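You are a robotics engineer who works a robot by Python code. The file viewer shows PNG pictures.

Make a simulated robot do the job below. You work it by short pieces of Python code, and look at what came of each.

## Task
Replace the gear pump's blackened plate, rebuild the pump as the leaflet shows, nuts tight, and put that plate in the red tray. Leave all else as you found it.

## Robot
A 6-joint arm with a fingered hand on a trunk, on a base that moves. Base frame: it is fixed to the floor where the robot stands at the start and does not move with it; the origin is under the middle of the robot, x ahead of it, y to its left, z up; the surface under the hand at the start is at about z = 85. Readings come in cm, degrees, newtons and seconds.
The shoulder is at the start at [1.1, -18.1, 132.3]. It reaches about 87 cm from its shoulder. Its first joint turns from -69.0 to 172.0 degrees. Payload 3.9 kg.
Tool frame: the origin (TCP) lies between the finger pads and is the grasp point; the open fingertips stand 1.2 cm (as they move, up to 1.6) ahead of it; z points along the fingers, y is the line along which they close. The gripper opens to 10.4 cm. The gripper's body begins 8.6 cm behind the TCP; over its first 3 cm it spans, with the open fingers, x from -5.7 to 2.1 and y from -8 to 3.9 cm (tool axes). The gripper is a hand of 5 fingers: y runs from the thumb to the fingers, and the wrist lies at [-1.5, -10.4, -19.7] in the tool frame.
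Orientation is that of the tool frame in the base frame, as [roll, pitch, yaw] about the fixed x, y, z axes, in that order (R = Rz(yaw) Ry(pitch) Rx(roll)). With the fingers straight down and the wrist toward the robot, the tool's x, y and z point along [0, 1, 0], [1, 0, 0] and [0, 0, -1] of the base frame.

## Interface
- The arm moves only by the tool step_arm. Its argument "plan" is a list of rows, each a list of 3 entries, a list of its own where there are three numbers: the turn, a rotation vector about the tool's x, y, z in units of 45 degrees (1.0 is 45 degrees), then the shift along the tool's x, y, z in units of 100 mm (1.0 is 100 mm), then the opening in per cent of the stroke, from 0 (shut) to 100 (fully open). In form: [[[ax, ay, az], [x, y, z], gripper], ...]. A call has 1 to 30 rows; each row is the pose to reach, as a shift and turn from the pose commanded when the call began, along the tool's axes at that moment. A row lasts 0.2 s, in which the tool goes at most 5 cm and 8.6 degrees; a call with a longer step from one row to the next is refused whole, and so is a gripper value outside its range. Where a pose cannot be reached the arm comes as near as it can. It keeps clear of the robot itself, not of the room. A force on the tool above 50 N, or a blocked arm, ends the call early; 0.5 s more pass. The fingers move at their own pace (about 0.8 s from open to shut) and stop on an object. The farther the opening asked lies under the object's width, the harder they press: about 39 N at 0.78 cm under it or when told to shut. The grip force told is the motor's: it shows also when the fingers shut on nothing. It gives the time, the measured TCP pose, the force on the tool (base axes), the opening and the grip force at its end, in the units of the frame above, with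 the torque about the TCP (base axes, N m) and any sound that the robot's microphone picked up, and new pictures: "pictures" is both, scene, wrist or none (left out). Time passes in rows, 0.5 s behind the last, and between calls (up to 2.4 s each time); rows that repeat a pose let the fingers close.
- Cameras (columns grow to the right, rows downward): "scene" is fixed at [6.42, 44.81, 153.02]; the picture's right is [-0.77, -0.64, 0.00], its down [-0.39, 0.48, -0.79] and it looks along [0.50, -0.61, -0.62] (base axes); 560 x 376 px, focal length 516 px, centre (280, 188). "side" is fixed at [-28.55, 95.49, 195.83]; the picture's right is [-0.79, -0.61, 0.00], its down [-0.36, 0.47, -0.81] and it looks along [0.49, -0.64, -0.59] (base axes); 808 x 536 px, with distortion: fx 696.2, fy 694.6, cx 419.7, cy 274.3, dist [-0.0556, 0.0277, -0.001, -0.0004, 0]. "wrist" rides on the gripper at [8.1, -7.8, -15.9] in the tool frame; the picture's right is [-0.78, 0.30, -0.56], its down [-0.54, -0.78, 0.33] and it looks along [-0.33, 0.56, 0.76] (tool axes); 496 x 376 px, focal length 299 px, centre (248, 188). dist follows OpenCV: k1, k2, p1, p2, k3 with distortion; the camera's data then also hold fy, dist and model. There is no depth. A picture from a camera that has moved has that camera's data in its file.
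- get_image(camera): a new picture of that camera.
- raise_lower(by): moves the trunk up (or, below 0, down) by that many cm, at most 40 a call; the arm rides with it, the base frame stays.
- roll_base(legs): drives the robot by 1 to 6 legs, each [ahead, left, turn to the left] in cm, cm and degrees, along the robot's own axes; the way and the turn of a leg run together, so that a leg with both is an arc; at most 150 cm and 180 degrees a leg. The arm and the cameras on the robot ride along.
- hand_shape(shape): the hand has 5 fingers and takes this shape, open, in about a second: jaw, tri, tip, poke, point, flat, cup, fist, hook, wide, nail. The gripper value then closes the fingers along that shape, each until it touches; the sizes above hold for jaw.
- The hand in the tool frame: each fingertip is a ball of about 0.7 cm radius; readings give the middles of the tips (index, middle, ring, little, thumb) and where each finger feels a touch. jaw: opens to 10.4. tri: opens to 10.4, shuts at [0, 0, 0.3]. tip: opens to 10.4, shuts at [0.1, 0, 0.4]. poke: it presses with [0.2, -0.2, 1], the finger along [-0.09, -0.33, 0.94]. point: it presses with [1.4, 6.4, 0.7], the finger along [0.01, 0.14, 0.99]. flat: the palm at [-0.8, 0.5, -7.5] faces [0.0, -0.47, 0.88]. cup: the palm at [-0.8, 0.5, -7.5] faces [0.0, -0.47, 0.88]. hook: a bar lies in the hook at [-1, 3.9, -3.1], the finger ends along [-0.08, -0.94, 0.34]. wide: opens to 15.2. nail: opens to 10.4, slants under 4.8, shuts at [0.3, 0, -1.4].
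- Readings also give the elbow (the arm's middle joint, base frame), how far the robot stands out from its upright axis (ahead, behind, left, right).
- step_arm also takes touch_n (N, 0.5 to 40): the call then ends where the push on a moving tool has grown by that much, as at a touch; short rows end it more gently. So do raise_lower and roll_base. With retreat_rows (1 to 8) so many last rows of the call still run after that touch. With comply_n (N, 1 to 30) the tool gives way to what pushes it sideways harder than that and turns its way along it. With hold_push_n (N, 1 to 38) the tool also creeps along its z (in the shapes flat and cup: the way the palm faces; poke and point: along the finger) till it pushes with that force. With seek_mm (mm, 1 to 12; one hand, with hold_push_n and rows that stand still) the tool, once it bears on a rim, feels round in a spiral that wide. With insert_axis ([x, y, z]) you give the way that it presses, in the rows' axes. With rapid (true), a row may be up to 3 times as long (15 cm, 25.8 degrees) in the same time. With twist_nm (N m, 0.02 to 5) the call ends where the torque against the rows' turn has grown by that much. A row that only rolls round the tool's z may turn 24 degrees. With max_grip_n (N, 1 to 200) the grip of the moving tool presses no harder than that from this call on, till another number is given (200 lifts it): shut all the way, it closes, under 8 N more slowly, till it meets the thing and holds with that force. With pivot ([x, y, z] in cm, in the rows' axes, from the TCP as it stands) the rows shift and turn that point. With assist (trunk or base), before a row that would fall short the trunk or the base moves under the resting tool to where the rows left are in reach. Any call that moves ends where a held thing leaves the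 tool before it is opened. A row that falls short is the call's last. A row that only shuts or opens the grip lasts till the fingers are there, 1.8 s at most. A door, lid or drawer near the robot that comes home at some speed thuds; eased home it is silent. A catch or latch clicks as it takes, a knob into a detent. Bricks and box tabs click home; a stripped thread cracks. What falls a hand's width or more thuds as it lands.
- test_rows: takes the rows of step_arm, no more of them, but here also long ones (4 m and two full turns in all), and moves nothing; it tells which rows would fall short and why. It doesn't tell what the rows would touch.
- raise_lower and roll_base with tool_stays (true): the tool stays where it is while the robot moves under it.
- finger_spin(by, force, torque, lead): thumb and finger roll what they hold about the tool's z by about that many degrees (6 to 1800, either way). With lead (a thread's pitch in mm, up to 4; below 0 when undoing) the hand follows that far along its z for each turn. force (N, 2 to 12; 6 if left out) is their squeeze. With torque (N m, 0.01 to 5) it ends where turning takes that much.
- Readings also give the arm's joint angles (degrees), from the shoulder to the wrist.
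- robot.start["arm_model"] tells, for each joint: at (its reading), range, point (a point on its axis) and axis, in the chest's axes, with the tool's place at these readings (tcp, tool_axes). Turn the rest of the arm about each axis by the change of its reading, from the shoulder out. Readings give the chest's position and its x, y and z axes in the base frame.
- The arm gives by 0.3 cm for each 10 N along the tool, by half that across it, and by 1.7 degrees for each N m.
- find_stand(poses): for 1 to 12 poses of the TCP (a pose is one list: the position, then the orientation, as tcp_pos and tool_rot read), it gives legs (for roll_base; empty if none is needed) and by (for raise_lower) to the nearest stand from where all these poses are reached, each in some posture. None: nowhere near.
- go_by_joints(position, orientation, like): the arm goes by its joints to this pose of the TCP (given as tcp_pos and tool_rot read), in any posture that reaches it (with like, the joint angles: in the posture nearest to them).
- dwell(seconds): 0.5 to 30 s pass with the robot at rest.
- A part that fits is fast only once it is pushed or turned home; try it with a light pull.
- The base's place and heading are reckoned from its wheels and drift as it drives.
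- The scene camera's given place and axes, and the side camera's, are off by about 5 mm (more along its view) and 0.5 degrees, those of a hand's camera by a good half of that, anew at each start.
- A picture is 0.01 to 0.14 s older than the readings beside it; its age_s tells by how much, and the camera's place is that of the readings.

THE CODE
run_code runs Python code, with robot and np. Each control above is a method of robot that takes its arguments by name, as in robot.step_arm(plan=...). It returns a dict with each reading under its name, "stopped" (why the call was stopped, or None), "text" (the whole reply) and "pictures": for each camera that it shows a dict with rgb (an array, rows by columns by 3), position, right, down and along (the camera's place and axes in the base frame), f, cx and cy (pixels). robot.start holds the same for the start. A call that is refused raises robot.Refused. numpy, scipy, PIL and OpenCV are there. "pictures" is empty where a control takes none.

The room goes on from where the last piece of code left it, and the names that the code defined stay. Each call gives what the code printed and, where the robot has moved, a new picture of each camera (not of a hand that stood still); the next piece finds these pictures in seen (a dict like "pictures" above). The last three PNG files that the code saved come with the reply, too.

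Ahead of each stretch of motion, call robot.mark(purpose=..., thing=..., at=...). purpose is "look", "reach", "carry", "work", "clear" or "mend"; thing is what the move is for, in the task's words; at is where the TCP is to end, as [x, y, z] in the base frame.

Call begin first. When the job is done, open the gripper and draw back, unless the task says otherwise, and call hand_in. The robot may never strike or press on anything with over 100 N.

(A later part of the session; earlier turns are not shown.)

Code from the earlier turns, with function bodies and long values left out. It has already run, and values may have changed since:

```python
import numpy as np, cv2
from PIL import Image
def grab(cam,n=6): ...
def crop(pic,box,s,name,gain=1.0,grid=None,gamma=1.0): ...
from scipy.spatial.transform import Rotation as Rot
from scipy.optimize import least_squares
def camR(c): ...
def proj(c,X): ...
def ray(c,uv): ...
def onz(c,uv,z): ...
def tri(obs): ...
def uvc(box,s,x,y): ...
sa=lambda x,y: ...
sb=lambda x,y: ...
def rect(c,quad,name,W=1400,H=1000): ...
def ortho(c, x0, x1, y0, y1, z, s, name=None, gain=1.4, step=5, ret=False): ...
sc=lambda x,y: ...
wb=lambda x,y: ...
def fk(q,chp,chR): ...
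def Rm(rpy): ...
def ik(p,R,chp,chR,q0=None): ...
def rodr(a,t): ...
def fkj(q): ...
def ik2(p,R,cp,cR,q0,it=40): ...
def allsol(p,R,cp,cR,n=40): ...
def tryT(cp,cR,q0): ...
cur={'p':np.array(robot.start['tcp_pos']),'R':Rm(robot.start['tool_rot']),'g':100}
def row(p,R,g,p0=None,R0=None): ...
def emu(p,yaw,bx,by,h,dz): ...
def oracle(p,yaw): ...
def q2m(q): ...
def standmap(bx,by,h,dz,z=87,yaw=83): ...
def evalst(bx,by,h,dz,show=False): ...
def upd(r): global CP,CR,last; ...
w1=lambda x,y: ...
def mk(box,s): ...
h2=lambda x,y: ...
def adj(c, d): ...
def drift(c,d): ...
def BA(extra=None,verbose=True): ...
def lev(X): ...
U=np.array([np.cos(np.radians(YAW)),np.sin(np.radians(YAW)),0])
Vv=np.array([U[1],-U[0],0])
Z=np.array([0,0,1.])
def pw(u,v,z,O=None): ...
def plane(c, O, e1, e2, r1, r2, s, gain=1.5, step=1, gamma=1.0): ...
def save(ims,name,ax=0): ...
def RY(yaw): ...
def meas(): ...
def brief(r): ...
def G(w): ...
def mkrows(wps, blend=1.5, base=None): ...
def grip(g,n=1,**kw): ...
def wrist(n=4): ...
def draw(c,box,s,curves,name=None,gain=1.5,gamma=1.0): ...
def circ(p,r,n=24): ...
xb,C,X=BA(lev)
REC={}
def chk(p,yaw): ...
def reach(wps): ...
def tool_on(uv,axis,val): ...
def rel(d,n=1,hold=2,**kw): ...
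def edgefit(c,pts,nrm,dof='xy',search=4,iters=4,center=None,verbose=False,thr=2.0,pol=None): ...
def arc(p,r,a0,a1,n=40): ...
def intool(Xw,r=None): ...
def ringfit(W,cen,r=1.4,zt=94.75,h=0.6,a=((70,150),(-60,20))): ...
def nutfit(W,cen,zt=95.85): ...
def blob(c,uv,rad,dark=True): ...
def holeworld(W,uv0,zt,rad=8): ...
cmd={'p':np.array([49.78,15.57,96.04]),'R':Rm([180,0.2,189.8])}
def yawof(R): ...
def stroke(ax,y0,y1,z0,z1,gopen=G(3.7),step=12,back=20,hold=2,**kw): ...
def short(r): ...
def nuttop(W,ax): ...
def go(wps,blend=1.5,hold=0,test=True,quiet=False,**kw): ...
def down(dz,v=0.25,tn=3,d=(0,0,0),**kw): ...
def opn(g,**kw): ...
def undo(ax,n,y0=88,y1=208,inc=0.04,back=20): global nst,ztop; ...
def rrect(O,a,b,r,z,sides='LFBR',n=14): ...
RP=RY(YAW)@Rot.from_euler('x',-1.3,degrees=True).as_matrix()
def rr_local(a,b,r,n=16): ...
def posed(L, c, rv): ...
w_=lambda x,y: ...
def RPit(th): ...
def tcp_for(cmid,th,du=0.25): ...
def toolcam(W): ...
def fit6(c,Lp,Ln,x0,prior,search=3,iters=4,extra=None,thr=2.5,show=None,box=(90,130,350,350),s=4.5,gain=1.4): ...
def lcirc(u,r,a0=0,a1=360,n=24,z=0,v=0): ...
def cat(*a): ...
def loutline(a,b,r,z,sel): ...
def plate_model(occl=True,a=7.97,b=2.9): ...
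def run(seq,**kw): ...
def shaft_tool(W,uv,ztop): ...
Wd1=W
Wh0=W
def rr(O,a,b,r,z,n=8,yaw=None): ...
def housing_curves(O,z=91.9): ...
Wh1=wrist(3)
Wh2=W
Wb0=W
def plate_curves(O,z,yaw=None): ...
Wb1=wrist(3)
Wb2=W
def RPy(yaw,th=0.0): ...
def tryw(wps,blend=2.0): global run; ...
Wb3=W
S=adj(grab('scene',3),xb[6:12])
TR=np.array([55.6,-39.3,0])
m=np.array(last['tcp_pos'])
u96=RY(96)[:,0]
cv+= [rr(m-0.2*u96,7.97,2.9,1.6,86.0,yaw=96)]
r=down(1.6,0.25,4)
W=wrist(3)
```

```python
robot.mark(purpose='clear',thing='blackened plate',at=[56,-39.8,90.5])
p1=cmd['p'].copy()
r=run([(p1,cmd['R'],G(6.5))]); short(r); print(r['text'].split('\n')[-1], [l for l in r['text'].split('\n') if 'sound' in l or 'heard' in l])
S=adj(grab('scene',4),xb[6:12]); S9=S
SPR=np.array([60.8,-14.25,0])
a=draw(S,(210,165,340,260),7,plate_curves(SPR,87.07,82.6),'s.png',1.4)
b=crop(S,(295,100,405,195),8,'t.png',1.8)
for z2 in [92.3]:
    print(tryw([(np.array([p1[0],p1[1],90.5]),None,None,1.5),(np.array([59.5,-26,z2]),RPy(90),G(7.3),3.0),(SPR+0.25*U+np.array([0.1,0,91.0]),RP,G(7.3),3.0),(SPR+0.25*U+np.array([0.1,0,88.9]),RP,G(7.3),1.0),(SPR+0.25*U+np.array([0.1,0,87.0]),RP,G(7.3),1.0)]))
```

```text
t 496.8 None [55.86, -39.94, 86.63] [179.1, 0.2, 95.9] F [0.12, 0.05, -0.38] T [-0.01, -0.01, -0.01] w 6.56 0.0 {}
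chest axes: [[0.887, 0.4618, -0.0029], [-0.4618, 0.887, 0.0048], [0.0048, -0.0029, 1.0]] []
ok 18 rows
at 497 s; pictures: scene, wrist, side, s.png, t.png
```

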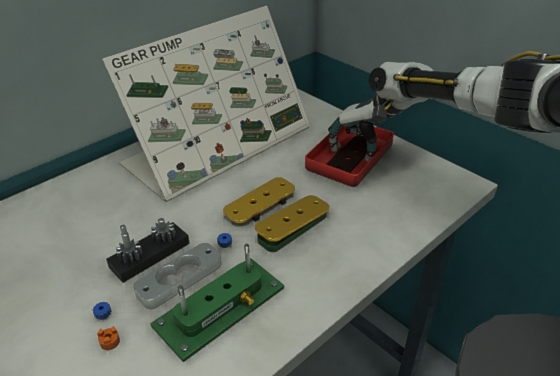

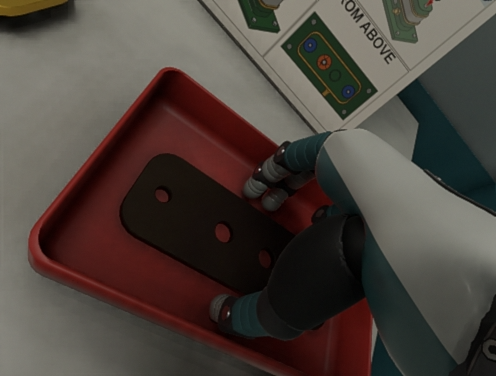

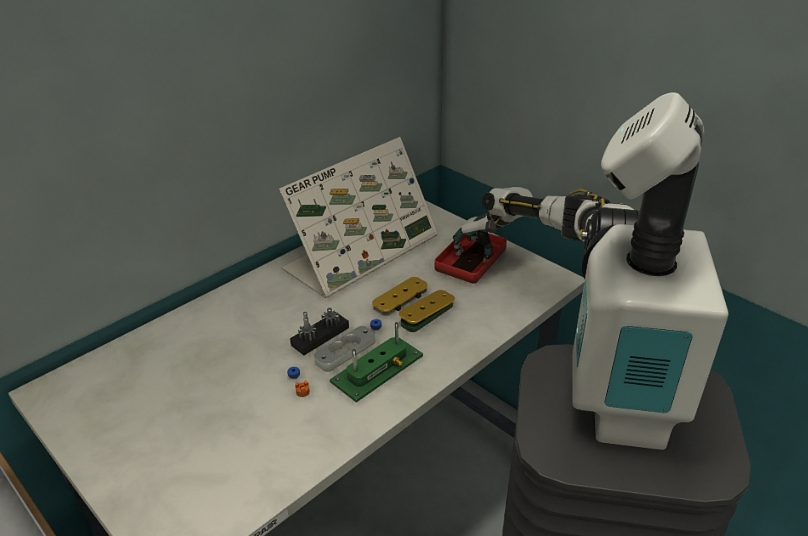

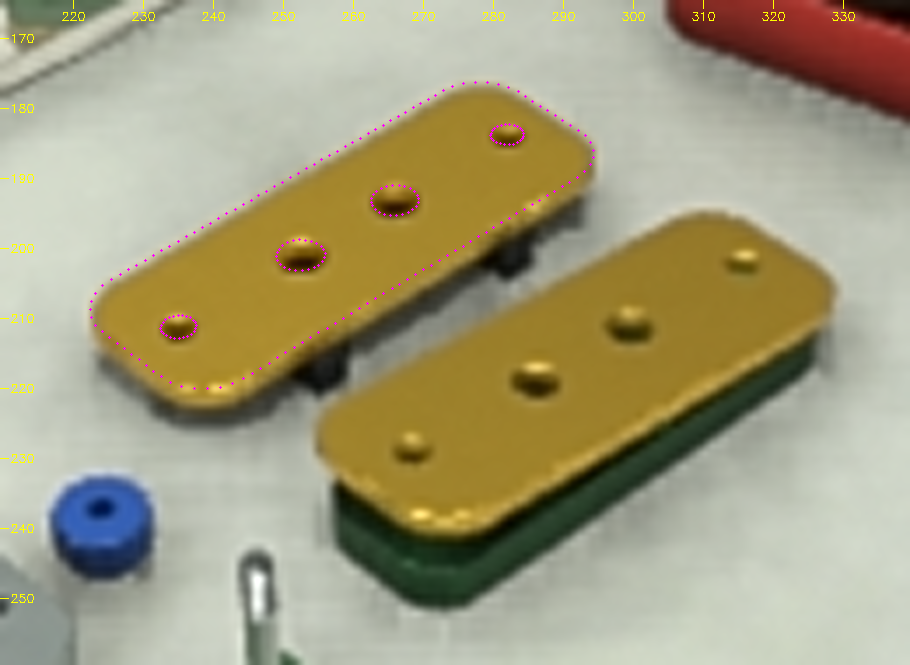

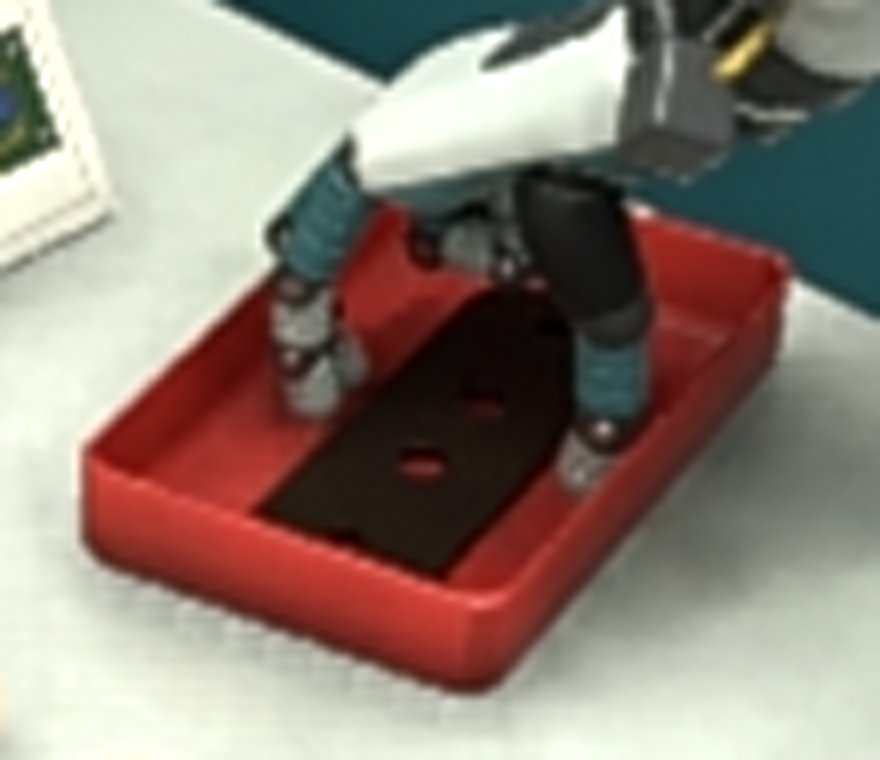

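```python
SPR=np.array([60.9,-14.27,0])
robot.mark(purpose='reach',thing='spare plate',at=list(SPR+0.25*U+87.07*Z))
r=go([(np.array([p1[0],p1[1],90.7]),None,None,1.5),(np.array([59.5,-26,92.3]),RPy(90),G(7.2),3.5),(SPR+0.25*U+91.2*Z,RP,G(7.2),3.0),(SPR+0.25*U+88.9*Z,RP,G(7.2),1.0)],blend=1.2)
W=wrist(3); Ws0=W
print(r['joint angles'])
a=draw(W,(90,140,330,340),4,plate_curves(SPR,87.07,82.6),'w.png',1.5)
```

```text
t 500.8 None [60.64, -14.24, 88.82] [179.1, 0.3, 82.3] F [0.3, 1.2, -0.3] T [0.04, -0.04, 0.04] w 7.07 0.1 {}
   meas-cmd [-0.29 -0.22 -0.08] touch None
[6.8, 41.1, 0.0, 82.6, 19.1, -59.0, 36.1]
at 501 s; pictures: scene, wrist, side, w.png
```

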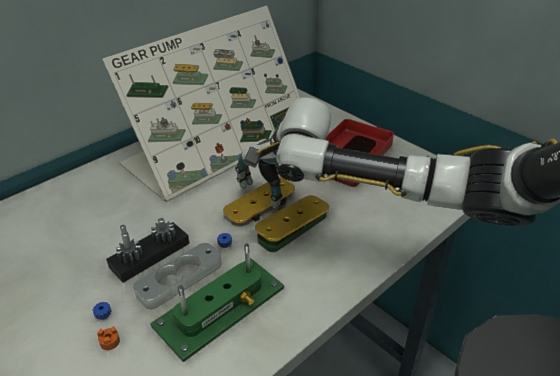

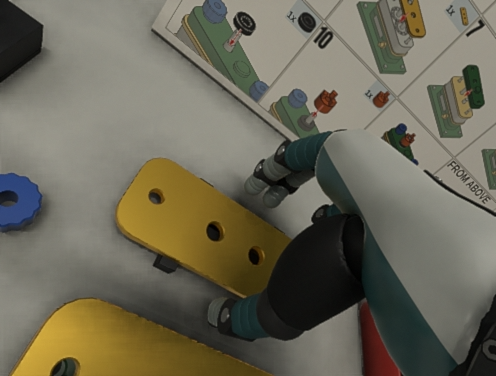

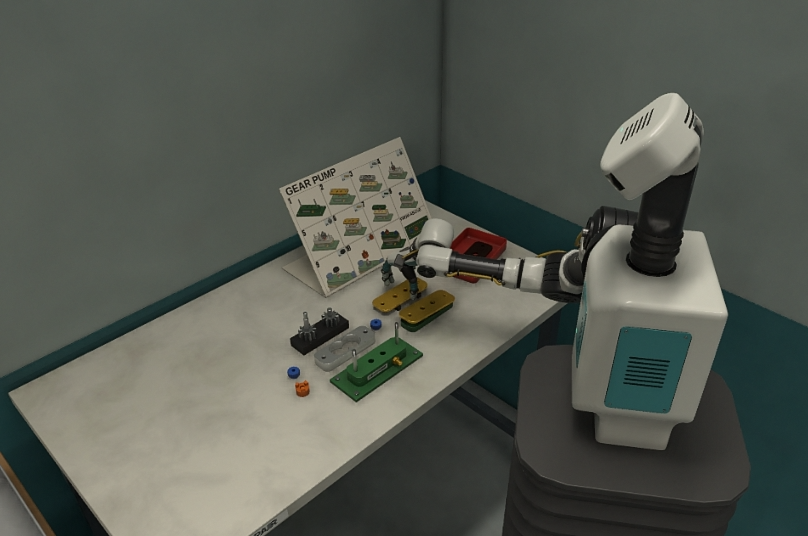

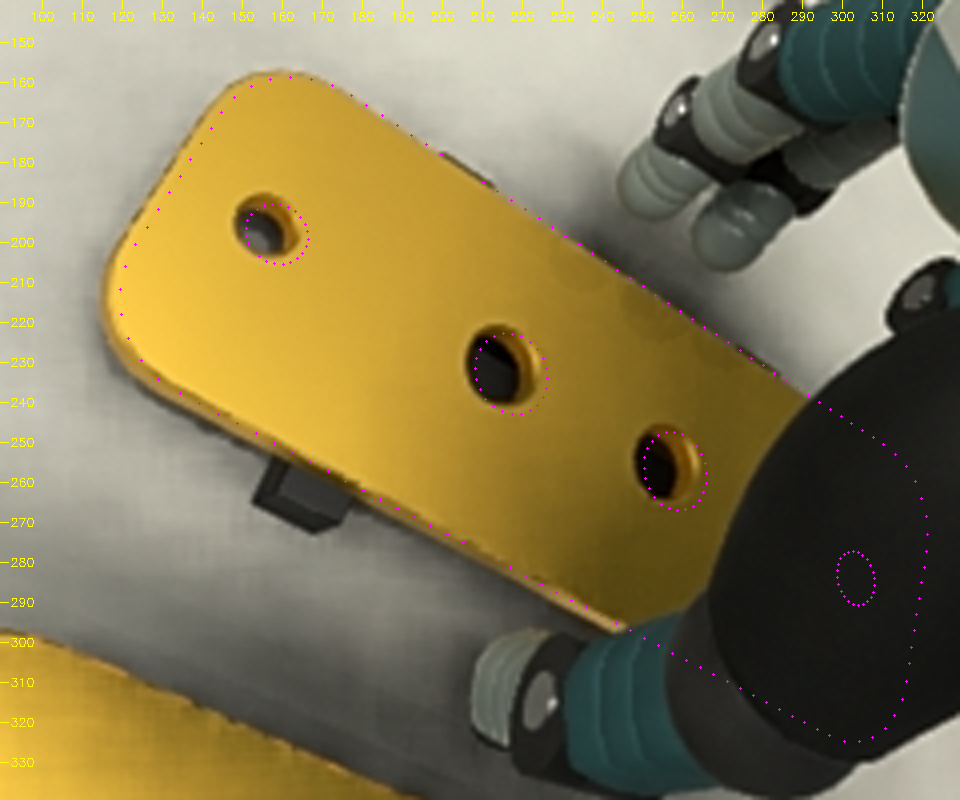

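```python
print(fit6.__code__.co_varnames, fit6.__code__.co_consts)
def tool2w(W,x):
    Rt=Rot.from_euler('xyz',W['rot'],degrees=True).as_matrix()
    return np.array(W['tcp'])+Rt@np.array(x[:3])
out=fit6(toolcam(W),*plate_model(False),np.array([0.2,0.25,1.75,1.0,0,0]),np.array([1,1,0.15,1,0.7,2]),show='w.png')
print(out)
xs=out[0] if isinstance(out,tuple) else out
print(tool2w(W,xs))
for nm,Wx,x0 in [('blk hover',Wb0,[-0.1,-0.1,1.75,1,0,0]),('blk grip',REC['blk_pump']['W'],[-0.2,0,0,1,0,0]),('blk lifted',Wb2,[-0.2,0,0,1,0,0]),('blk tray',Wb3,[-0.2,0,0,1,0,0])]:
    o=fit6(toolcam(Wx),*plate_model(True),np.array(x0,float),np.array([1,1,0.15,2,2,2]))
    xx=o[0] if isinstance(o,tuple) else o
    print(nm,xx,tool2w(Wx,xx))
```

```text
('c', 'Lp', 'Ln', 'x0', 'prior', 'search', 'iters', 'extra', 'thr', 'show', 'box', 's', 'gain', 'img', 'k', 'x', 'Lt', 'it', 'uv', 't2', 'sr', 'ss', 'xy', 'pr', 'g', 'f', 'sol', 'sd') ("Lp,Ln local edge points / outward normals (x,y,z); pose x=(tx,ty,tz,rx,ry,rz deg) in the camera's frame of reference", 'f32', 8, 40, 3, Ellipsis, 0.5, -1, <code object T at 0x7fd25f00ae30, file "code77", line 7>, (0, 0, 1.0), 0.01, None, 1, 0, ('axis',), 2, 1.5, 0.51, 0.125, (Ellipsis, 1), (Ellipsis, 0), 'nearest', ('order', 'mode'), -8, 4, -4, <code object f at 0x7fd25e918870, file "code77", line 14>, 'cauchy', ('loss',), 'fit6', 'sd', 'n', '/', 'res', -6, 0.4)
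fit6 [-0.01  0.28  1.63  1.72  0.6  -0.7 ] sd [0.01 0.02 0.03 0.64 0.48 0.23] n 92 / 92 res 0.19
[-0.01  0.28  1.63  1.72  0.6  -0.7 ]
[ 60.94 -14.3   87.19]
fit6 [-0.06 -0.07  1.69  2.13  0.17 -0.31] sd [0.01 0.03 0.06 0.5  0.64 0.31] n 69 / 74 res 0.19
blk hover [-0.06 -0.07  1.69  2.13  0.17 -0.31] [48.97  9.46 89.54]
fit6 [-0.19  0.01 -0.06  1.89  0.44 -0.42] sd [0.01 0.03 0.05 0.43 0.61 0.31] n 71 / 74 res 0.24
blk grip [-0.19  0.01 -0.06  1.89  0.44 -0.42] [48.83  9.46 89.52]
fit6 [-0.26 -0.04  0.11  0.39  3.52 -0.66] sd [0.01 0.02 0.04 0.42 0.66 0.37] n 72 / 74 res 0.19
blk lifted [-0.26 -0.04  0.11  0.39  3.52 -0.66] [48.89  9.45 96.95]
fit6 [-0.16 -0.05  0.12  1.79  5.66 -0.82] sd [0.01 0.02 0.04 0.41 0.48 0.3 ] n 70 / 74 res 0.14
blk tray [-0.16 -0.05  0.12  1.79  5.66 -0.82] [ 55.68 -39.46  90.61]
at 501 s; pictures: w.png
```

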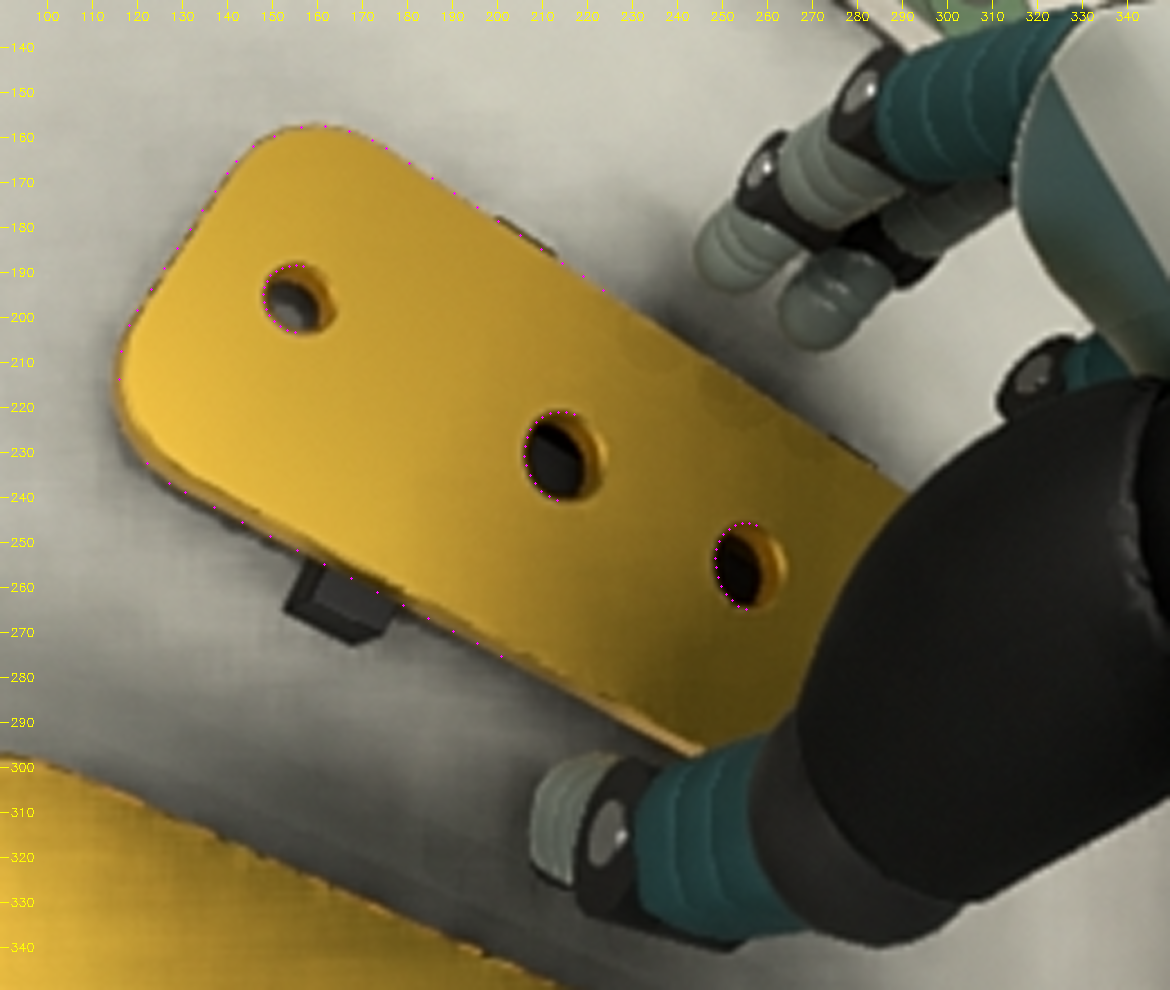

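```python
r=down(1.66,0.42,4,d=0.28*Vv)
W=wrist(3); Ws1=W
x=fit6(toolcam(W),*plate_model(False),np.array([0,0,0,1.7,0.5,-0.5]),np.array([1,1,0.15,1,0.7,2]),show='w.png')
```

```text
t 502.0 None [61.09, -14.32, 87.03] [179.2, 0.3, 82.3] F [0.1, 0.9, -0.1] T [0.0, 0.0, 0.03] w 7.07 0.0 {}
   touch None
fit6 [-0.03 -0.11 -0.05  1.88  0.69 -0.67] sd [0.01 0.02 0.03 0.49 0.39 0.23] n 91 / 92 res 0.26
at 502 s; pictures: scene, wrist, side, w.png
```

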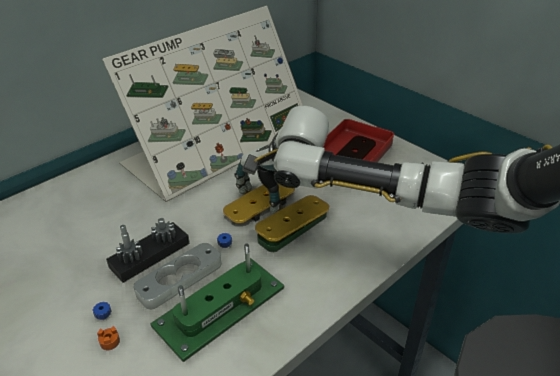

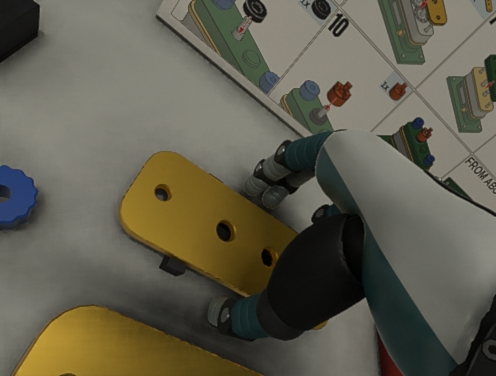

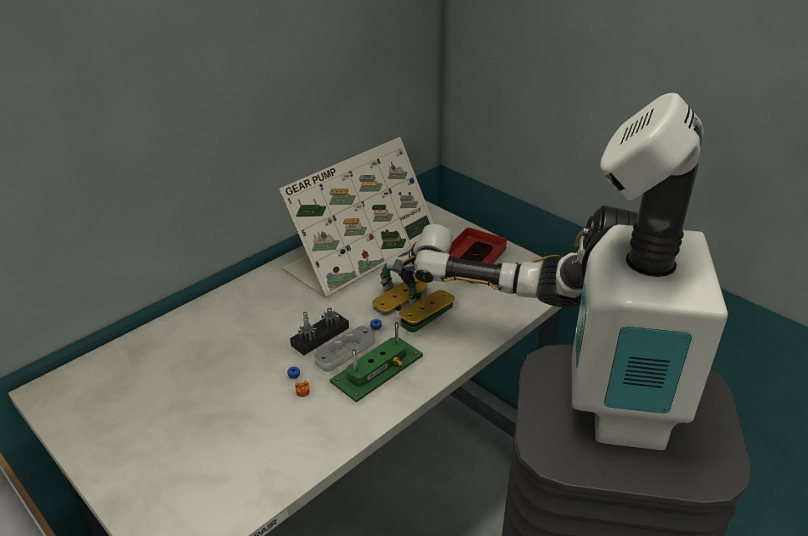

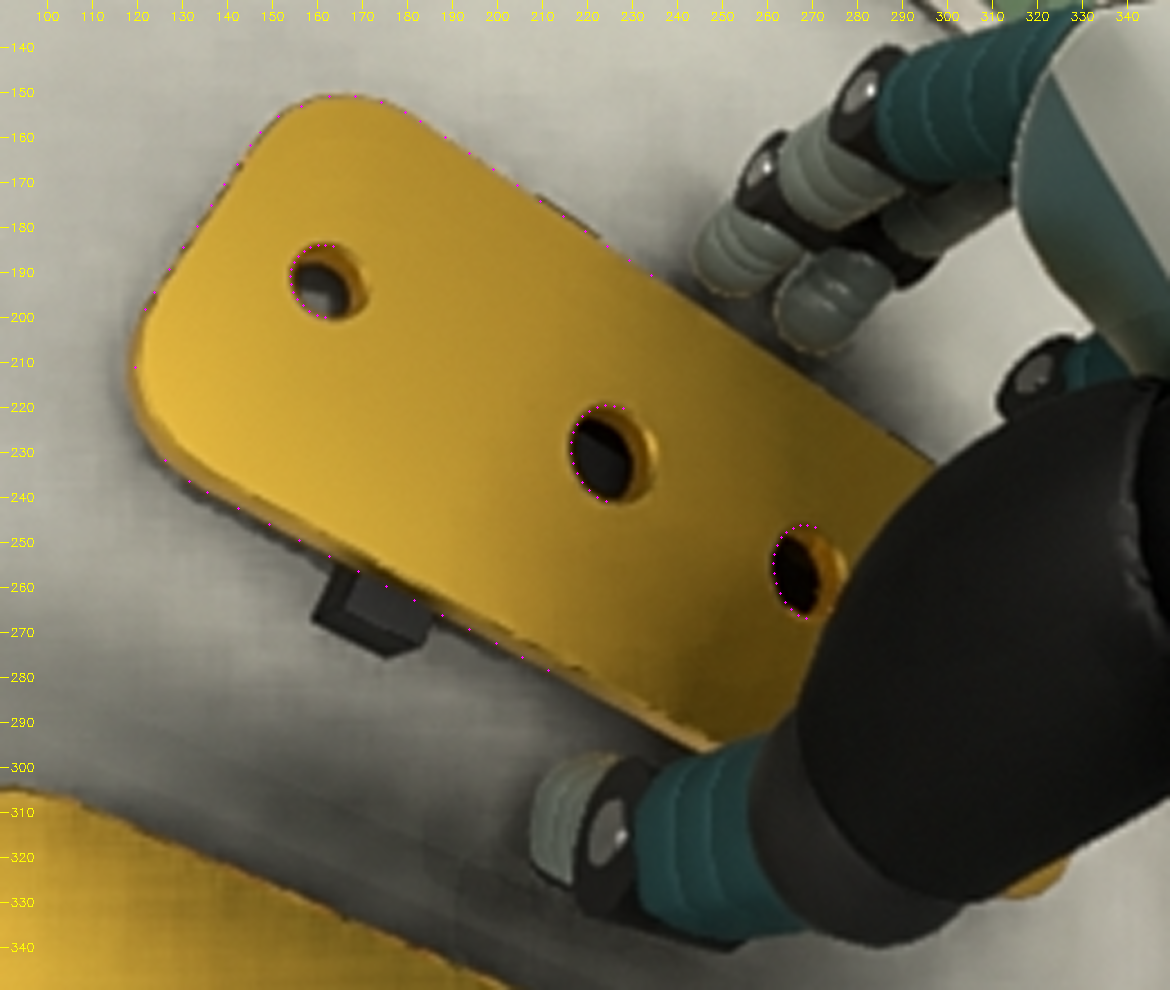

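```python
r=run([(cmd['p'],cmd['R'],0)]*3,max_grip_n=32); short(r); print(r['fingertips'])
robot.mark(purpose='carry',thing='spare plate',at=list(pw(0,0,89.5)))
p0=cmd['p'].copy()
r=run([(p0+dz*Z,cmd['R'],0) for dz in [0.2,0.6,1.2,2.0,2.9,3.6]],touch_n=16); short(r); print(r['fingertips'])
W=wrist(3); Ws2=W
x=fit6(toolcam(W),*plate_model(True),np.array([0,0,0.05,1.7,1.5,-0.5]),np.array([1,1,0.15,2,3,2]),show='w.png')
if r['stopped'] is None and abs(x[4])<5 and r['ft_force'][2]<-2.5:
    r=go([(np.array([58.5,-8,95.5]),None,None,2.5),(np.array([54,3,97.2]),None,None,3.0),(pw(0,0.05,97.2),None,None,2.0),(pw(0,0.05,96.7),None,None,0.5)],blend=1.5)
    W=wrist(4); Ws3=W
    x=fit6(toolcam(W),*plate_model(True),x,np.array([1,1,0.15,2,3,2]),show='w.png')
    print(tool2w(W,x))
```

```text
t 503.7 None [61.09, -14.34, 87.03] [179.2, 0.3, 82.3] F [0.23, 0.0, -0.02] T [-0.01, 0.05, -0.05] w 4.48 32.1 {}
[[0.92, 3.3, 0.44], [-0.74, 3.36, 0.41], [-2.54, -0.58, -6.25], [-3.61, -0.86, -6.83], [-0.02, -3.28, 0.24]]
t 505.8 None [61.16, -14.25, 90.6] [179.1, 0.3, 82.3] F [0.1, -0.3, -4.9] T [0.0, -0.01, -0.02] w 4.41 31.8 {}
[[0.92, 3.3, 0.44], [-0.77, 3.29, 0.43], [-2.53, -0.49, -6.51], [-3.61, -0.63, -6.96], [0.19, -3.31, 0.31]]
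fit6 [ 0.08 -0.12  0.07  0.95  1.63  0.52] sd [0.01 0.02 0.04 0.38 0.6  0.31] n 73 / 74 res 0.13
t 508.9 None [48.89, 9.29, 96.42] [179.2, 0.4, 82.3] F [-1.0, -1.1, -4.8] T [0.06, -0.01, -0.02] w 4.36 31.5 {}
   meas-cmd [-0.04 -0.12 -0.28] touch [[0.89, 2.92, 0.41], [-0.82, 3.03, 0.4], None, None, [0.04, -2.77, 0.23]]
fit6 [-0.03 -0.15  0.01  1.62  2.17 -1.  ] sd [0.01 0.03 0.07 0.52 0.79 0.39] n 69 / 74 res 0.23
[48.74  9.28 96.4 ]
at 509 s; pictures: scene, wrist, side, w.png
```

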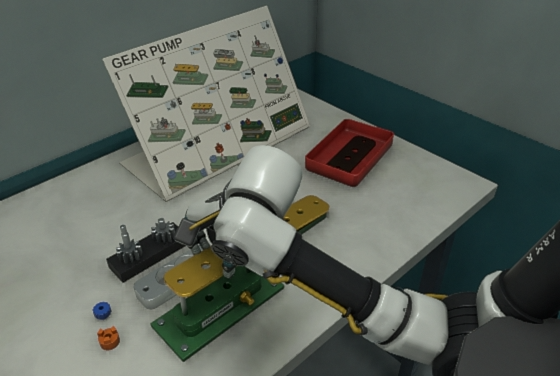

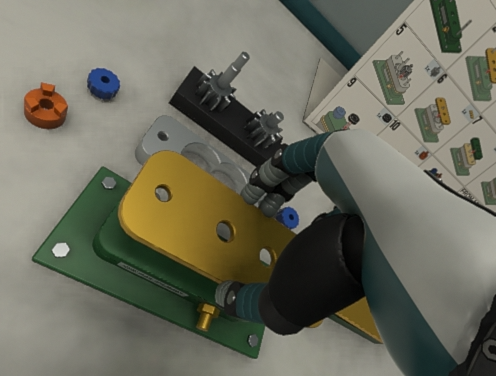

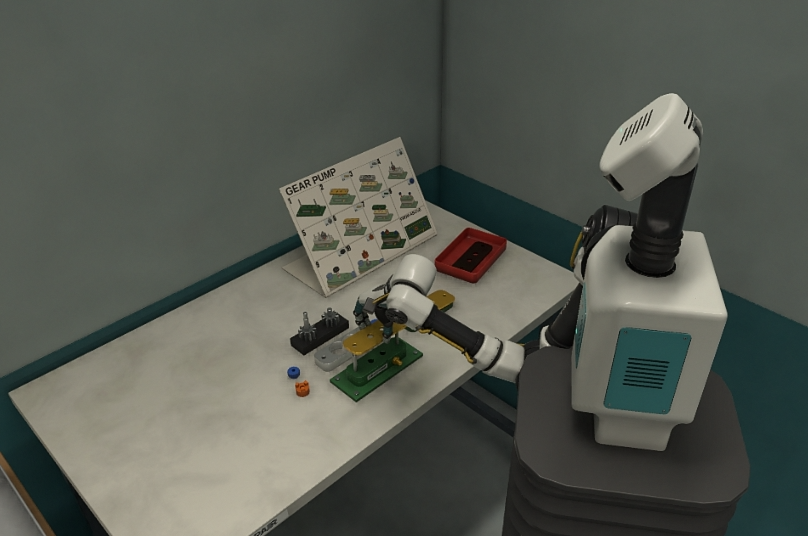

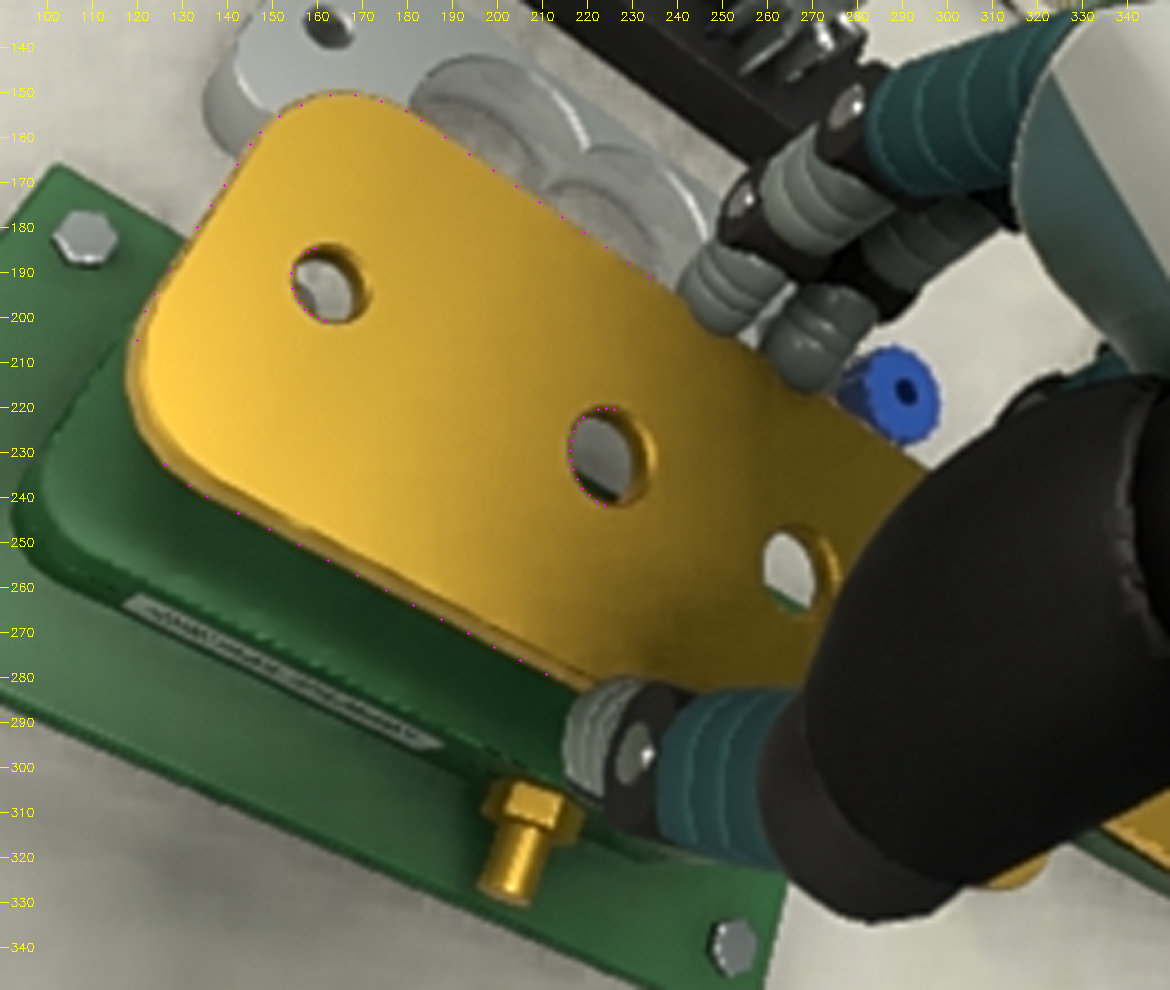

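```python
from scipy import ndimage as ndi
def boltc(W,uv0,rad):
    im=W['f32'].astype(float); x0,y0=uv0; R_=int(rad*1.9)+2
    xs=np.arange(int(round(x0))-R_,int(round(x0))+R_+1); ys=np.arange(int(round(y0))-R_,int(round(y0))+R_+1)
    if xs[0]<0 or ys[0]<0 or xs[-1]>=im.shape[1] or ys[-1]>=im.shape[0]: return None
    c=np.array([x0,y0],float)
    sub=im[np.ix_(ys,xs)]; gr=(sub[...,1]-0.5*(sub[...,0]+sub[...,2]))/(sub.mean(-1)+5)
    XX,YY=np.meshgrid(xs,ys)
    for it in range(5):
        d=np.hypot(XX-c[0],YY-c[1])
        ring=(d>rad*1.25)&(d<rad*1.55); g0=np.median(gr[ring]); g1=np.median(gr[d<rad*0.5])
        if g0-g1<0.15: return None
        w=np.clip(((g0-gr)/(g0-g1)-0.2)/0.6,0,1)*(d<rad*1.35)
        c=np.array([(w*XX).sum(),(w*YY).sum()])/w.sum()
    return c,np.sqrt(w.sum()/np.pi)
# first guesses of bolts
for uv in [(108.5,182.5),(61.5,249.5),(253,340)]:
    X=onz(Ws3,uv,86.35); print(np.round([(X-pw(0,0,0))@U,(X-pw(0,0,0))@Vv],2))
print(Ws3['f32'].shape,Ws3['f32'].max(), proj(Ws3,np.array([pw(9,3,86.35)])), Ws3['cx'],Ws3['cy'])
```

```text
[9.19 3.24]
[ 9.12 -3.17]
[-9.21 -3.2 ]
(376, 496, 3) 213.25 [[109.01 185.82]] 248.0 188.0
at 509 s; pictures: none, as the robot has not moved
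```

```python
def camadj(W,d):
    c=dict(W); Rd=Rot.from_rotvec(np.radians(d[3:6])).as_matrix(); t=np.array(W['tcp'])
    c['position']=t+Rd@(np.array(W['position'])-t)+d[:3]
    for k in ['right','down','along']: c[k]=Rd@np.array(W[k])
    return c
def bolts(W,BP=None):
    out=[]
    for i,(su,sv) in enumerate([(1,1),(1,-1),(-1,-1),(-1,1)]):
        X=pw(su*9.17,sv*3.2,86.35); uv=proj(W,X[None])[0]
        dist=np.dot(X-np.array(W['position']),W['along']); rad=0.6*W['f']/dist
        if i==3: continue
        o=boltc(W,uv,rad)
        if o is None: continue
        c,rr_=o
        if np.linalg.norm(c-uv)<5 and 0.8<rr_/rad<1.15: out.append((i,c,rr_/rad))
    return out
PICS={'Wh0':Wh0,'Wh1':Wh1,'hp':REC['hous_pump']['W'],'Wh2':Wh2,'Wb0':Wb0,'Wb1':Wb1,'bp':REC['blk_pump']['W'],'Wb2':Wb2,'Wd1':Wd1,'dp':REC['drv_pump']['W'],'Ws3':Ws3}
BO={k:bolts(v) for k,v in PICS.items()}
for k,v in BO.items(): print(k,[(i,np.round(c,1),round(q,2)) for i,c,q in v])
ims=[]
for k in ['Wh0','Wh1','hp','Wb0','Wb1','bp','Wd1','dp']:
    Wx=PICS[k]; uv=proj(Wx,pw(6.3,0,95.05)[None])[0]; x0,y0=int(uv[0]),int(uv[1])
    print(k,np.round(uv,1))
    ims.append(draw(Wx,(x0-12,y0-12,x0+12,y0+12),12,[circ(pw(6.3,0,95.05),0.36)],None,1.4))
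print(type(ims[0]))
A=[np.array(i) for i in ims]
Image.fromarray(np.vstack([np.hstack(A[:4]),np.hstack(A[4:])])).save('st.png')
```

```text
Wh0 [(0, array([123. , 171.8]), np.float64(0.94)), (1, array([ 72.9, 242.7]), np.float64(1.01))]
Wh1 [(0, array([128.5, 159.3]), np.float64(0.92)), (1, array([ 73.5, 236.3]), np.float64(1.0)), (2, array([292.7, 343.6]), np.float64(0.99))]
hp [(0, array([126.6, 160.8]), np.float64(0.92)), (1, array([ 71.6, 237.8]), np.float64(1.0)), (2, array([293.1, 346.1]), np.float64(1.05))]
Wh2 [(0, array([109.4, 190.6]), np.float64(0.97)), (1, array([ 64. , 254.8]), np.float64(1.03)), (2, array([245.2, 340.1]), np.float64(0.93))]
Wb0 [(0, array([126.2, 158.5]), np.float64(0.92)), (1, array([ 70.9, 235.2]), np.float64(1.0)), (2, array([290. , 339.8]), np.float64(1.04))]
Wb1 [(0, array([135. , 147.6]), np.float64(0.9)), (1, array([ 77.3, 227.9]), np.float64(1.0))]
bp [(0, array([135. , 147.9]), np.float64(0.91)), (1, array([ 77.3, 228.3]), np.float64(0.99))]
Wb2 [(0, array([110.8, 187.8]), np.float64(0.96)), (1, array([ 63.7, 254.2]), np.float64(1.03)), (2, array([252.2, 342.7]), np.float64(0.95))]
Wd1 [(0, array([116.4, 207.1]), np.float64(0.96)), (1, array([ 75.7, 268.3]), np.float64(1.04)), (2, array([243.2, 345.5]), np.float64(0.94))]
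dp [(0, array([132.3, 186.1]), np.float64(0.93)), (1, array([ 85.5, 256.9]), np.float64(1.01)), (2, array([280.3, 350. ]), np.float64(0.99))]
Ws3 [(0, array([108.7, 182.3]), np.float64(0.95)), (1, array([ 60.5, 249.5]), np.float64(1.02)), (2, array([253.2, 340. ]), np.float64(0.94))]
Wh0 [178.1 185.8]
Wh1 [193.8 171.2]
hp [189.9 170.5]
Wb0 [194.7 165.1]
Wb1 [213.7 148.1]
bp [213.8 148.6]
Wd1 [157.6 229.3]
dp [187.2 204.1]
<class 'numpy.ndarray'>
at 509 s; pictures: st.png
```

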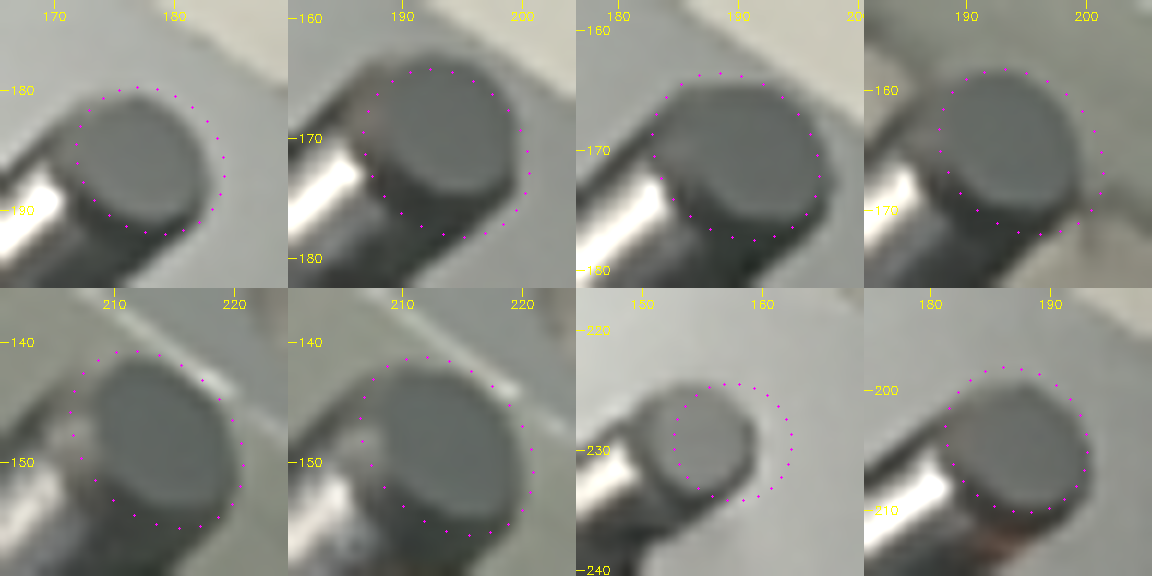

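```python
ST={'Wh0':(177.4,185.8),'Wh1':(194.4,169.2),'hp':(191.8,170.2),'Wb0':(194.1,164.0),'Wb1':(214.0,147.5),'bp':(214.4,148.5),'Wd1':(155.1,228.9),'dp':(187.9,204.6)}
keys=list(PICS)
SG=[(1,1),(1,-1),(-1,-1)]
def pumppts(g):
    cx,cy,yw,a,b,zb,zs,du,dv=g
    u_=np.array([np.cos(np.radians(yw)),np.sin(np.radians(yw)),0]); v_=np.array([u_[1],-u_[0],0]); O=np.array([cx,cy,0])
    return np.array([O+su*a*u_+sv*b*v_+zb*Z for su,sv in SG]), O+(6.3+du)*u_+dv*v_+zs*Z, O,u_,v_
sig=np.array([0.08,0.08,0.08,0.1,0.1,0.1])
def fres(p):
    g=p[:9]; B,s_,*_=pumppts(g); res=[]
    for j,k in enumerate(keys):
        d=p[9+6*j:15+6*j]; c=camadj(PICS[k],d); res+=list(d/sig)
        for i,uv,_ in BO[k]: res+=list((proj(c,B[i][None])[0]-uv)/0.25)
        if k in ST: res+=list((proj(c,s_[None])[0]-np.array(ST[k]))/0.35)
    res+=[g[7]/0.1,g[8]/0.1]
    return np.array(res)
p0_=np.r_[48.88,9.42,82.55,9.17,3.2,86.35,95.05,0,0,np.zeros(6*len(keys))]
sol=least_squares(fres,p0_); GP=sol.x[:9]; print(np.round(GP,3), 'rms',np.sqrt(np.mean(sol.fun**2)))
for j,k in enumerate(keys): print(k,np.round(sol.x[9+6*j:15+6*j],2))
BPT,STP,O_,u_p,v_p=pumppts(GP)
def reg(W):
    bo=bolts(W)
    def f(d):
        c=camadj(W,d); res=list(d/sig)
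        for i,uv,_ in bo: res+=list((proj(c,BPT[i][None])[0]-uv)/0.25)
        return np.array(res)
    s_=least_squares(f,np.zeros(6)); d=s_.x
    c=camadj(W,d); c['tcp']=np.array(W['tcp'])+d[:3]
    c['rot']=(Rot.from_rotvec(np.radians(d[3:]))*Rot.from_euler('xyz',W['rot'],degrees=True)).as_euler('xyz',degrees=True)
    print('reg',len(bo),np.round(d,2))
    return c
def inpump(X): return np.array([(X-O_)@u_p,(X-O_)@v_p,X[2]])
def partpts(W,x,pts):
    Rt=Rot.from_euler('xyz',W['rot'],degrees=True).as_matrix(); Rl=Rot.from_euler('xyz',x[3:],degrees=True).as_matrix()
    return [inpump(np.array(W['tcp'])+Rt@(np.array(x[:3])+Rl@np.array(q,float))) for q in pts]
for nm,Wx,x0 in [('blk hover',Wb0,[-0.06,-0.07,1.69,2.13,0.17,-0.31]),('blk grip',REC['blk_pump']['W'],[-0.19,0.01,-0.06,1.89,0.44,-0.42]),('blk lifted',Wb2,[-0.26,-0.04,0.11,0.39,3.52,-0.66]),('spare',Ws3,x)]:
    c=reg(Wx); print(nm,np.round(partpts(c,np.array(x0),[(6.3,0,0.55),(-6.3,0,0.55)]),2).tolist())
```

```text
[48.75  9.56 82.82  9.04  3.17 86.78 95.35 -0.06  0.02] rms 1.051433937782798
Wh0 [ 0.04 -0.02 -0.01  0.01 -0.02  0.02]
Wh1 [-0.09 -0.01 -0.02 -0.01  0.06 -0.07]
hp [ 0.01  0.09 -0.15  0.27  0.03  0.  ]
Wh2 [-0.06  0.05  0.04 -0.02  0.03  0.1 ]
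Wb0 [-0.17 -0.01  0.25 -0.19  0.01 -0.49]
Wb1 [ 0.09 -0.01 -0.03  0.02 -0.02  0.01]
bp [ 0.1  -0.01 -0.03 -0.04 -0.01  0.01]
Wb2 [ 0.08 -0.   -0.01 -0.02 -0.01  0.09]
Wd1 [ 0.02 -0.13  0.04 -0.05 -0.06  0.11]
dp [ 0.01  0.07 -0.03  0.16 -0.02  0.07]
Ws3 [-0.03  0.01 -0.03 -0.03  0.02  0.15]
reg 3 [-0.17 -0.04  0.29  0.02  0.09 -0.46]
blk hover [[6.16, 0.1, 89.25], [-6.44, -0.0, 89.3]]
reg 2 [ 0.09 -0.02 -0.01 -0.    0.    0.01]
blk grip [[6.21, 0.16, 88.97], [-6.39, 0.19, 88.96]]
reg 3 [ 0.08 -0.   -0.01 -0.02 -0.01  0.09]
blk lifted [[6.23, 0.19, 96.73], [-6.35, 0.3, 96.05]]
reg 3 [-0.03  0.01 -0.03 -0.03  0.02  0.15]
spare [[6.04, -0.09, 96.01], [-6.56, 0.05, 95.63]]
at 509 s; pictures: none, as the robot has not moved
```

```python
for k in ['hp','Wb0']: BO[k]=[b for b in BO[k] if b[0]!=2]
def fres2(p):
    return np.r_[fres(p),(p[6]-95.05)/0.04,(p[5]-86.4)/0.15]
sol=least_squares(fres2,p0_,loss='soft_l1'); GP=sol.x[:9]; print(np.round(GP,3), 'rms',np.sqrt(np.mean(sol.fun**2)))
for j,k in enumerate(keys): print(k,np.round(sol.x[9+6*j:15+6*j],2))
BPT,STP,O_,u_p,v_p=pumppts(GP)
print('stud',inpump(STP))
for nm,Wx,x0 in [('blk grip',REC['blk_pump']['W'],[-0.19,0.01,-0.06,1.89,0.44,-0.42]),('blk lifted',Wb2,[-0.26,-0.04,0.11,0.39,3.52,-0.66]),('spare',Ws3,x)]:
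    c=reg(Wx); print(nm,np.round(partpts(c,np.array(x0),[(6.3,0,0.55),(-6.3,0,0.55)]),2).tolist())
for nm,Wx,x0 in [('blk hover',Wb0,[-0.06,-0.07,1.69,2.13,0.17,-0.31]),('blk open',Wb1,[-0.19,0.01,-0.06,1.89,0.44,-0.42])]:
    j=keys.index('Wb0' if Wx is Wb0 else 'Wb1'); d=sol.x[9+6*j:15+6*j]
    c=camadj(Wx,d); c['tcp']=np.array(Wx['tcp'])+d[:3]; c['rot']=(Rot.from_rotvec(np.radians(d[3:]))*Rot.from_euler('xyz',Wx['rot'],degrees=True)).as_euler('xyz',degrees=True)
    xx=fit6(toolcam(Wx),*plate_model(True),np.array(x0,float),np.array([1,1,0.15,2,2,2]))
    print(nm,np.round(partpts(c,xx,[(6.3,0,0.55),(-6.3,0,0.55)]),2).tolist())
# repeat the fit of the held plate with both models
for occ in [True,False]:
    xx=fit6(toolcam(Ws3),*plate_model(occ),x,np.array([1,1,0.15,2,3,2])); c=reg(Ws3)
    print(np.round(partpts(c,xx,[(6.3,0,0.55),(-6.3,0,0.55)]),2).tolist())
S=adj(grab('scene',4),xb[6:12])
b=crop(S,(150,235,270,325),8,'s.png',1.4,10)
```

```text
[48.82  9.43 82.69  9.16  3.21 86.45 95.07  0.02  0.07] rms 0.5536812782908349
Wh0 [ 0.03 -0.02 -0.01  0.   -0.    0.01]
Wh1 [-0.11 -0.01 -0.06 -0.01  0.05 -0.16]
hp [-0.05  0.11 -0.    0.03  0.01  0.  ]
Wh2 [-0.08  0.04  0.09 -0.01  0.03  0.03]
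Wb0 [-0.   -0.03 -0.03  0.   -0.03 -0.03]
Wb1 [ 0.08 -0.01 -0.11  0.   -0.03 -0.02]
bp [ 0.09 -0.01 -0.1  -0.06 -0.02 -0.01]
Wb2 [ 0.06 -0.01  0.01 -0.01 -0.01  0.02]
Wd1 [ 0.02 -0.12  0.12 -0.03 -0.02  0.03]
dp [ 0.    0.08 -0.01  0.23  0.01 -0.  ]
Ws3 [-0.06  0.   -0.01 -0.02  0.02  0.08]
stud [ 6.32  0.07 95.07]
reg 2 [ 0.07 -0.02 -0.05 -0.01  0.01 -0.01]
blk grip [[6.33, 0.04, 88.93], [-6.27, 0.09, 88.92]]
reg 3 [ 0.06 -0.01  0.01 -0.01 -0.01  0.02]
blk lifted [[6.35, 0.08, 96.76], [-6.23, 0.2, 96.08]]
reg 3 [-0.06  0.   -0.01 -0.02  0.02  0.07]
spare [[6.15, -0.21, 96.03], [-6.44, -0.05, 95.65]]
fit6 [-0.06 -0.08  1.68  2.24  0.1  -0.29] sd [0.01 0.03 0.06 0.49 0.66 0.31] n 69 / 74 res 0.14
blk hover [[6.31, 0.12, 88.94], [-6.29, 0.13, 89.01]]
fit6 [-0.16  0.02 -0.09  2.23  0.58 -0.51] sd [0.01 0.02 0.05 0.42 0.58 0.31] n 73 / 74 res 0.14
blk open [[6.33, 0.02, 88.91], [-6.27, 0.09, 88.87]]
fit6 [-0.03 -0.15  0.01  1.7   2.29 -1.07] sd [0.01 0.03 0.07 0.5  0.77 0.38] n 69 / 74 res 0.24
reg 3 [-0.06  0.   -0.01 -0.02  0.02  0.07]
[[6.15, -0.21, 96.05], [-6.44, -0.04, 95.64]]
fit6 [-0.02 -0.12  0.12  1.56  3.57 -1.41] sd [0.01 0.02 0.03 0.56 0.46 0.25] n 86 / 92 res 0.25
reg 3 [-0.06  0.   -0.01 -0.02  0.02  0.07]
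[[6.17, -0.22, 96.08], [-6.41, 0.03, 95.4]]
at 509 s; pictures: s.png
```

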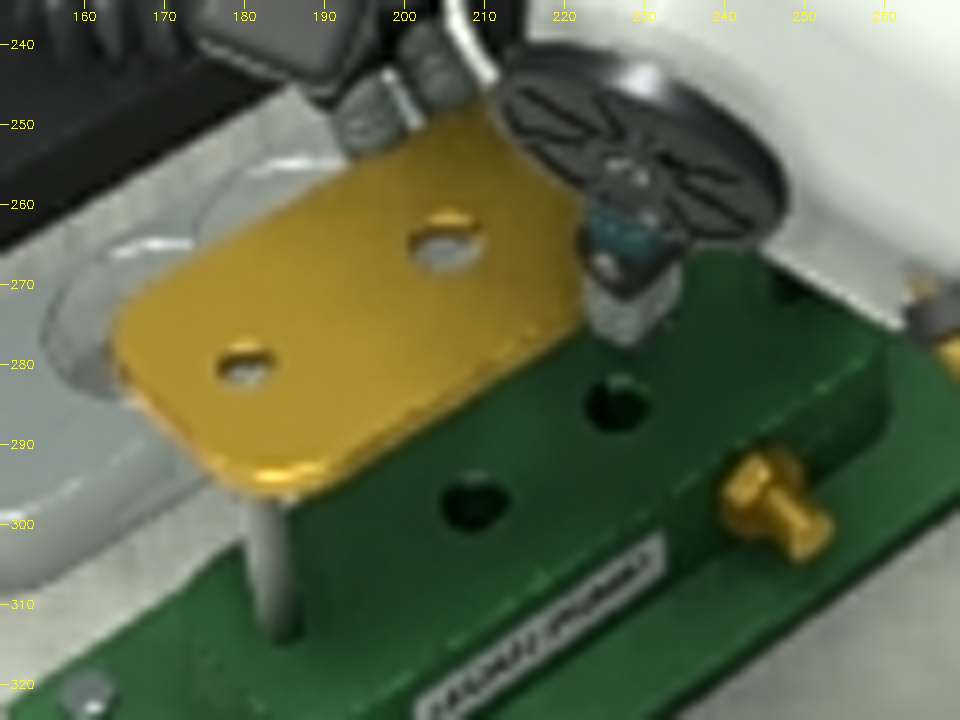

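```python
TGT=np.array([[6.32,0.08],[-6.28,0.11]])
def corr(hs):
    e=TGT-np.array(hs)[:,:2]; du=e[:,0].mean(); dv=e[:,1].mean(); dy=-np.degrees((e[0,1]-e[1,1])/12.6)
    print('holes',np.round(hs,2).tolist(),'du %.2f dv %.2f dyaw %.2f'%(du,dv,dy)); return du,dv,dy
def nudge(du,dv,dz,dy=0,dpit=0,n=2,**kw):
    p0=cmd['p'].copy(); R0=cmd['R'].copy(); seq=[]
    for i in range(1,n+1):
        t=i/n
        seq.append((p0+t*(du*U+dv*Vv+dz*Z),Rot.from_euler('z',dy*t,degrees=True).as_matrix()@R0@Rot.from_euler('y',dpit*t,degrees=True).as_matrix(),cur['g']))
    r=run(seq,**kw); short(r); return r
print(cur['g'])
r=nudge(0.17,0.22,-0.35,-0.6,-1.2,touch_n=4)
W=wrist(4); Ws4=W
x=fit6(toolcam(W),*plate_model(True),x,np.array([1,1,0.15,2,3,2]),show='w.png')
c=reg(W); corr(partpts(c,x,[(6.3,0,0.55),(-6.3,0,0.55)]))
```

```text
0.0
t 509.8 None [49.03, 9.53, 96.18] [179.1, 1.4, 81.7] F [0.3, -0.3, -3.6] T [0.02, 0.03, 0.0] w 4.36 31.7 {}
fit6 [ 0.07 -0.11  0.2   1.87  5.56 -0.54] sd [0.01 0.03 0.06 0.56 0.75 0.39] n 73 / 74 res 0.29
reg 3 [ 0.09 -0.02 -0.06  0.01 -0.03  0.05]
holes [[6.51, 0.2, 95.82], [-6.05, 0.14, 94.91]] du -0.21 dv -0.08 dyaw 0.44
at 510 s; pictures: scene, wrist, side, w.png
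```

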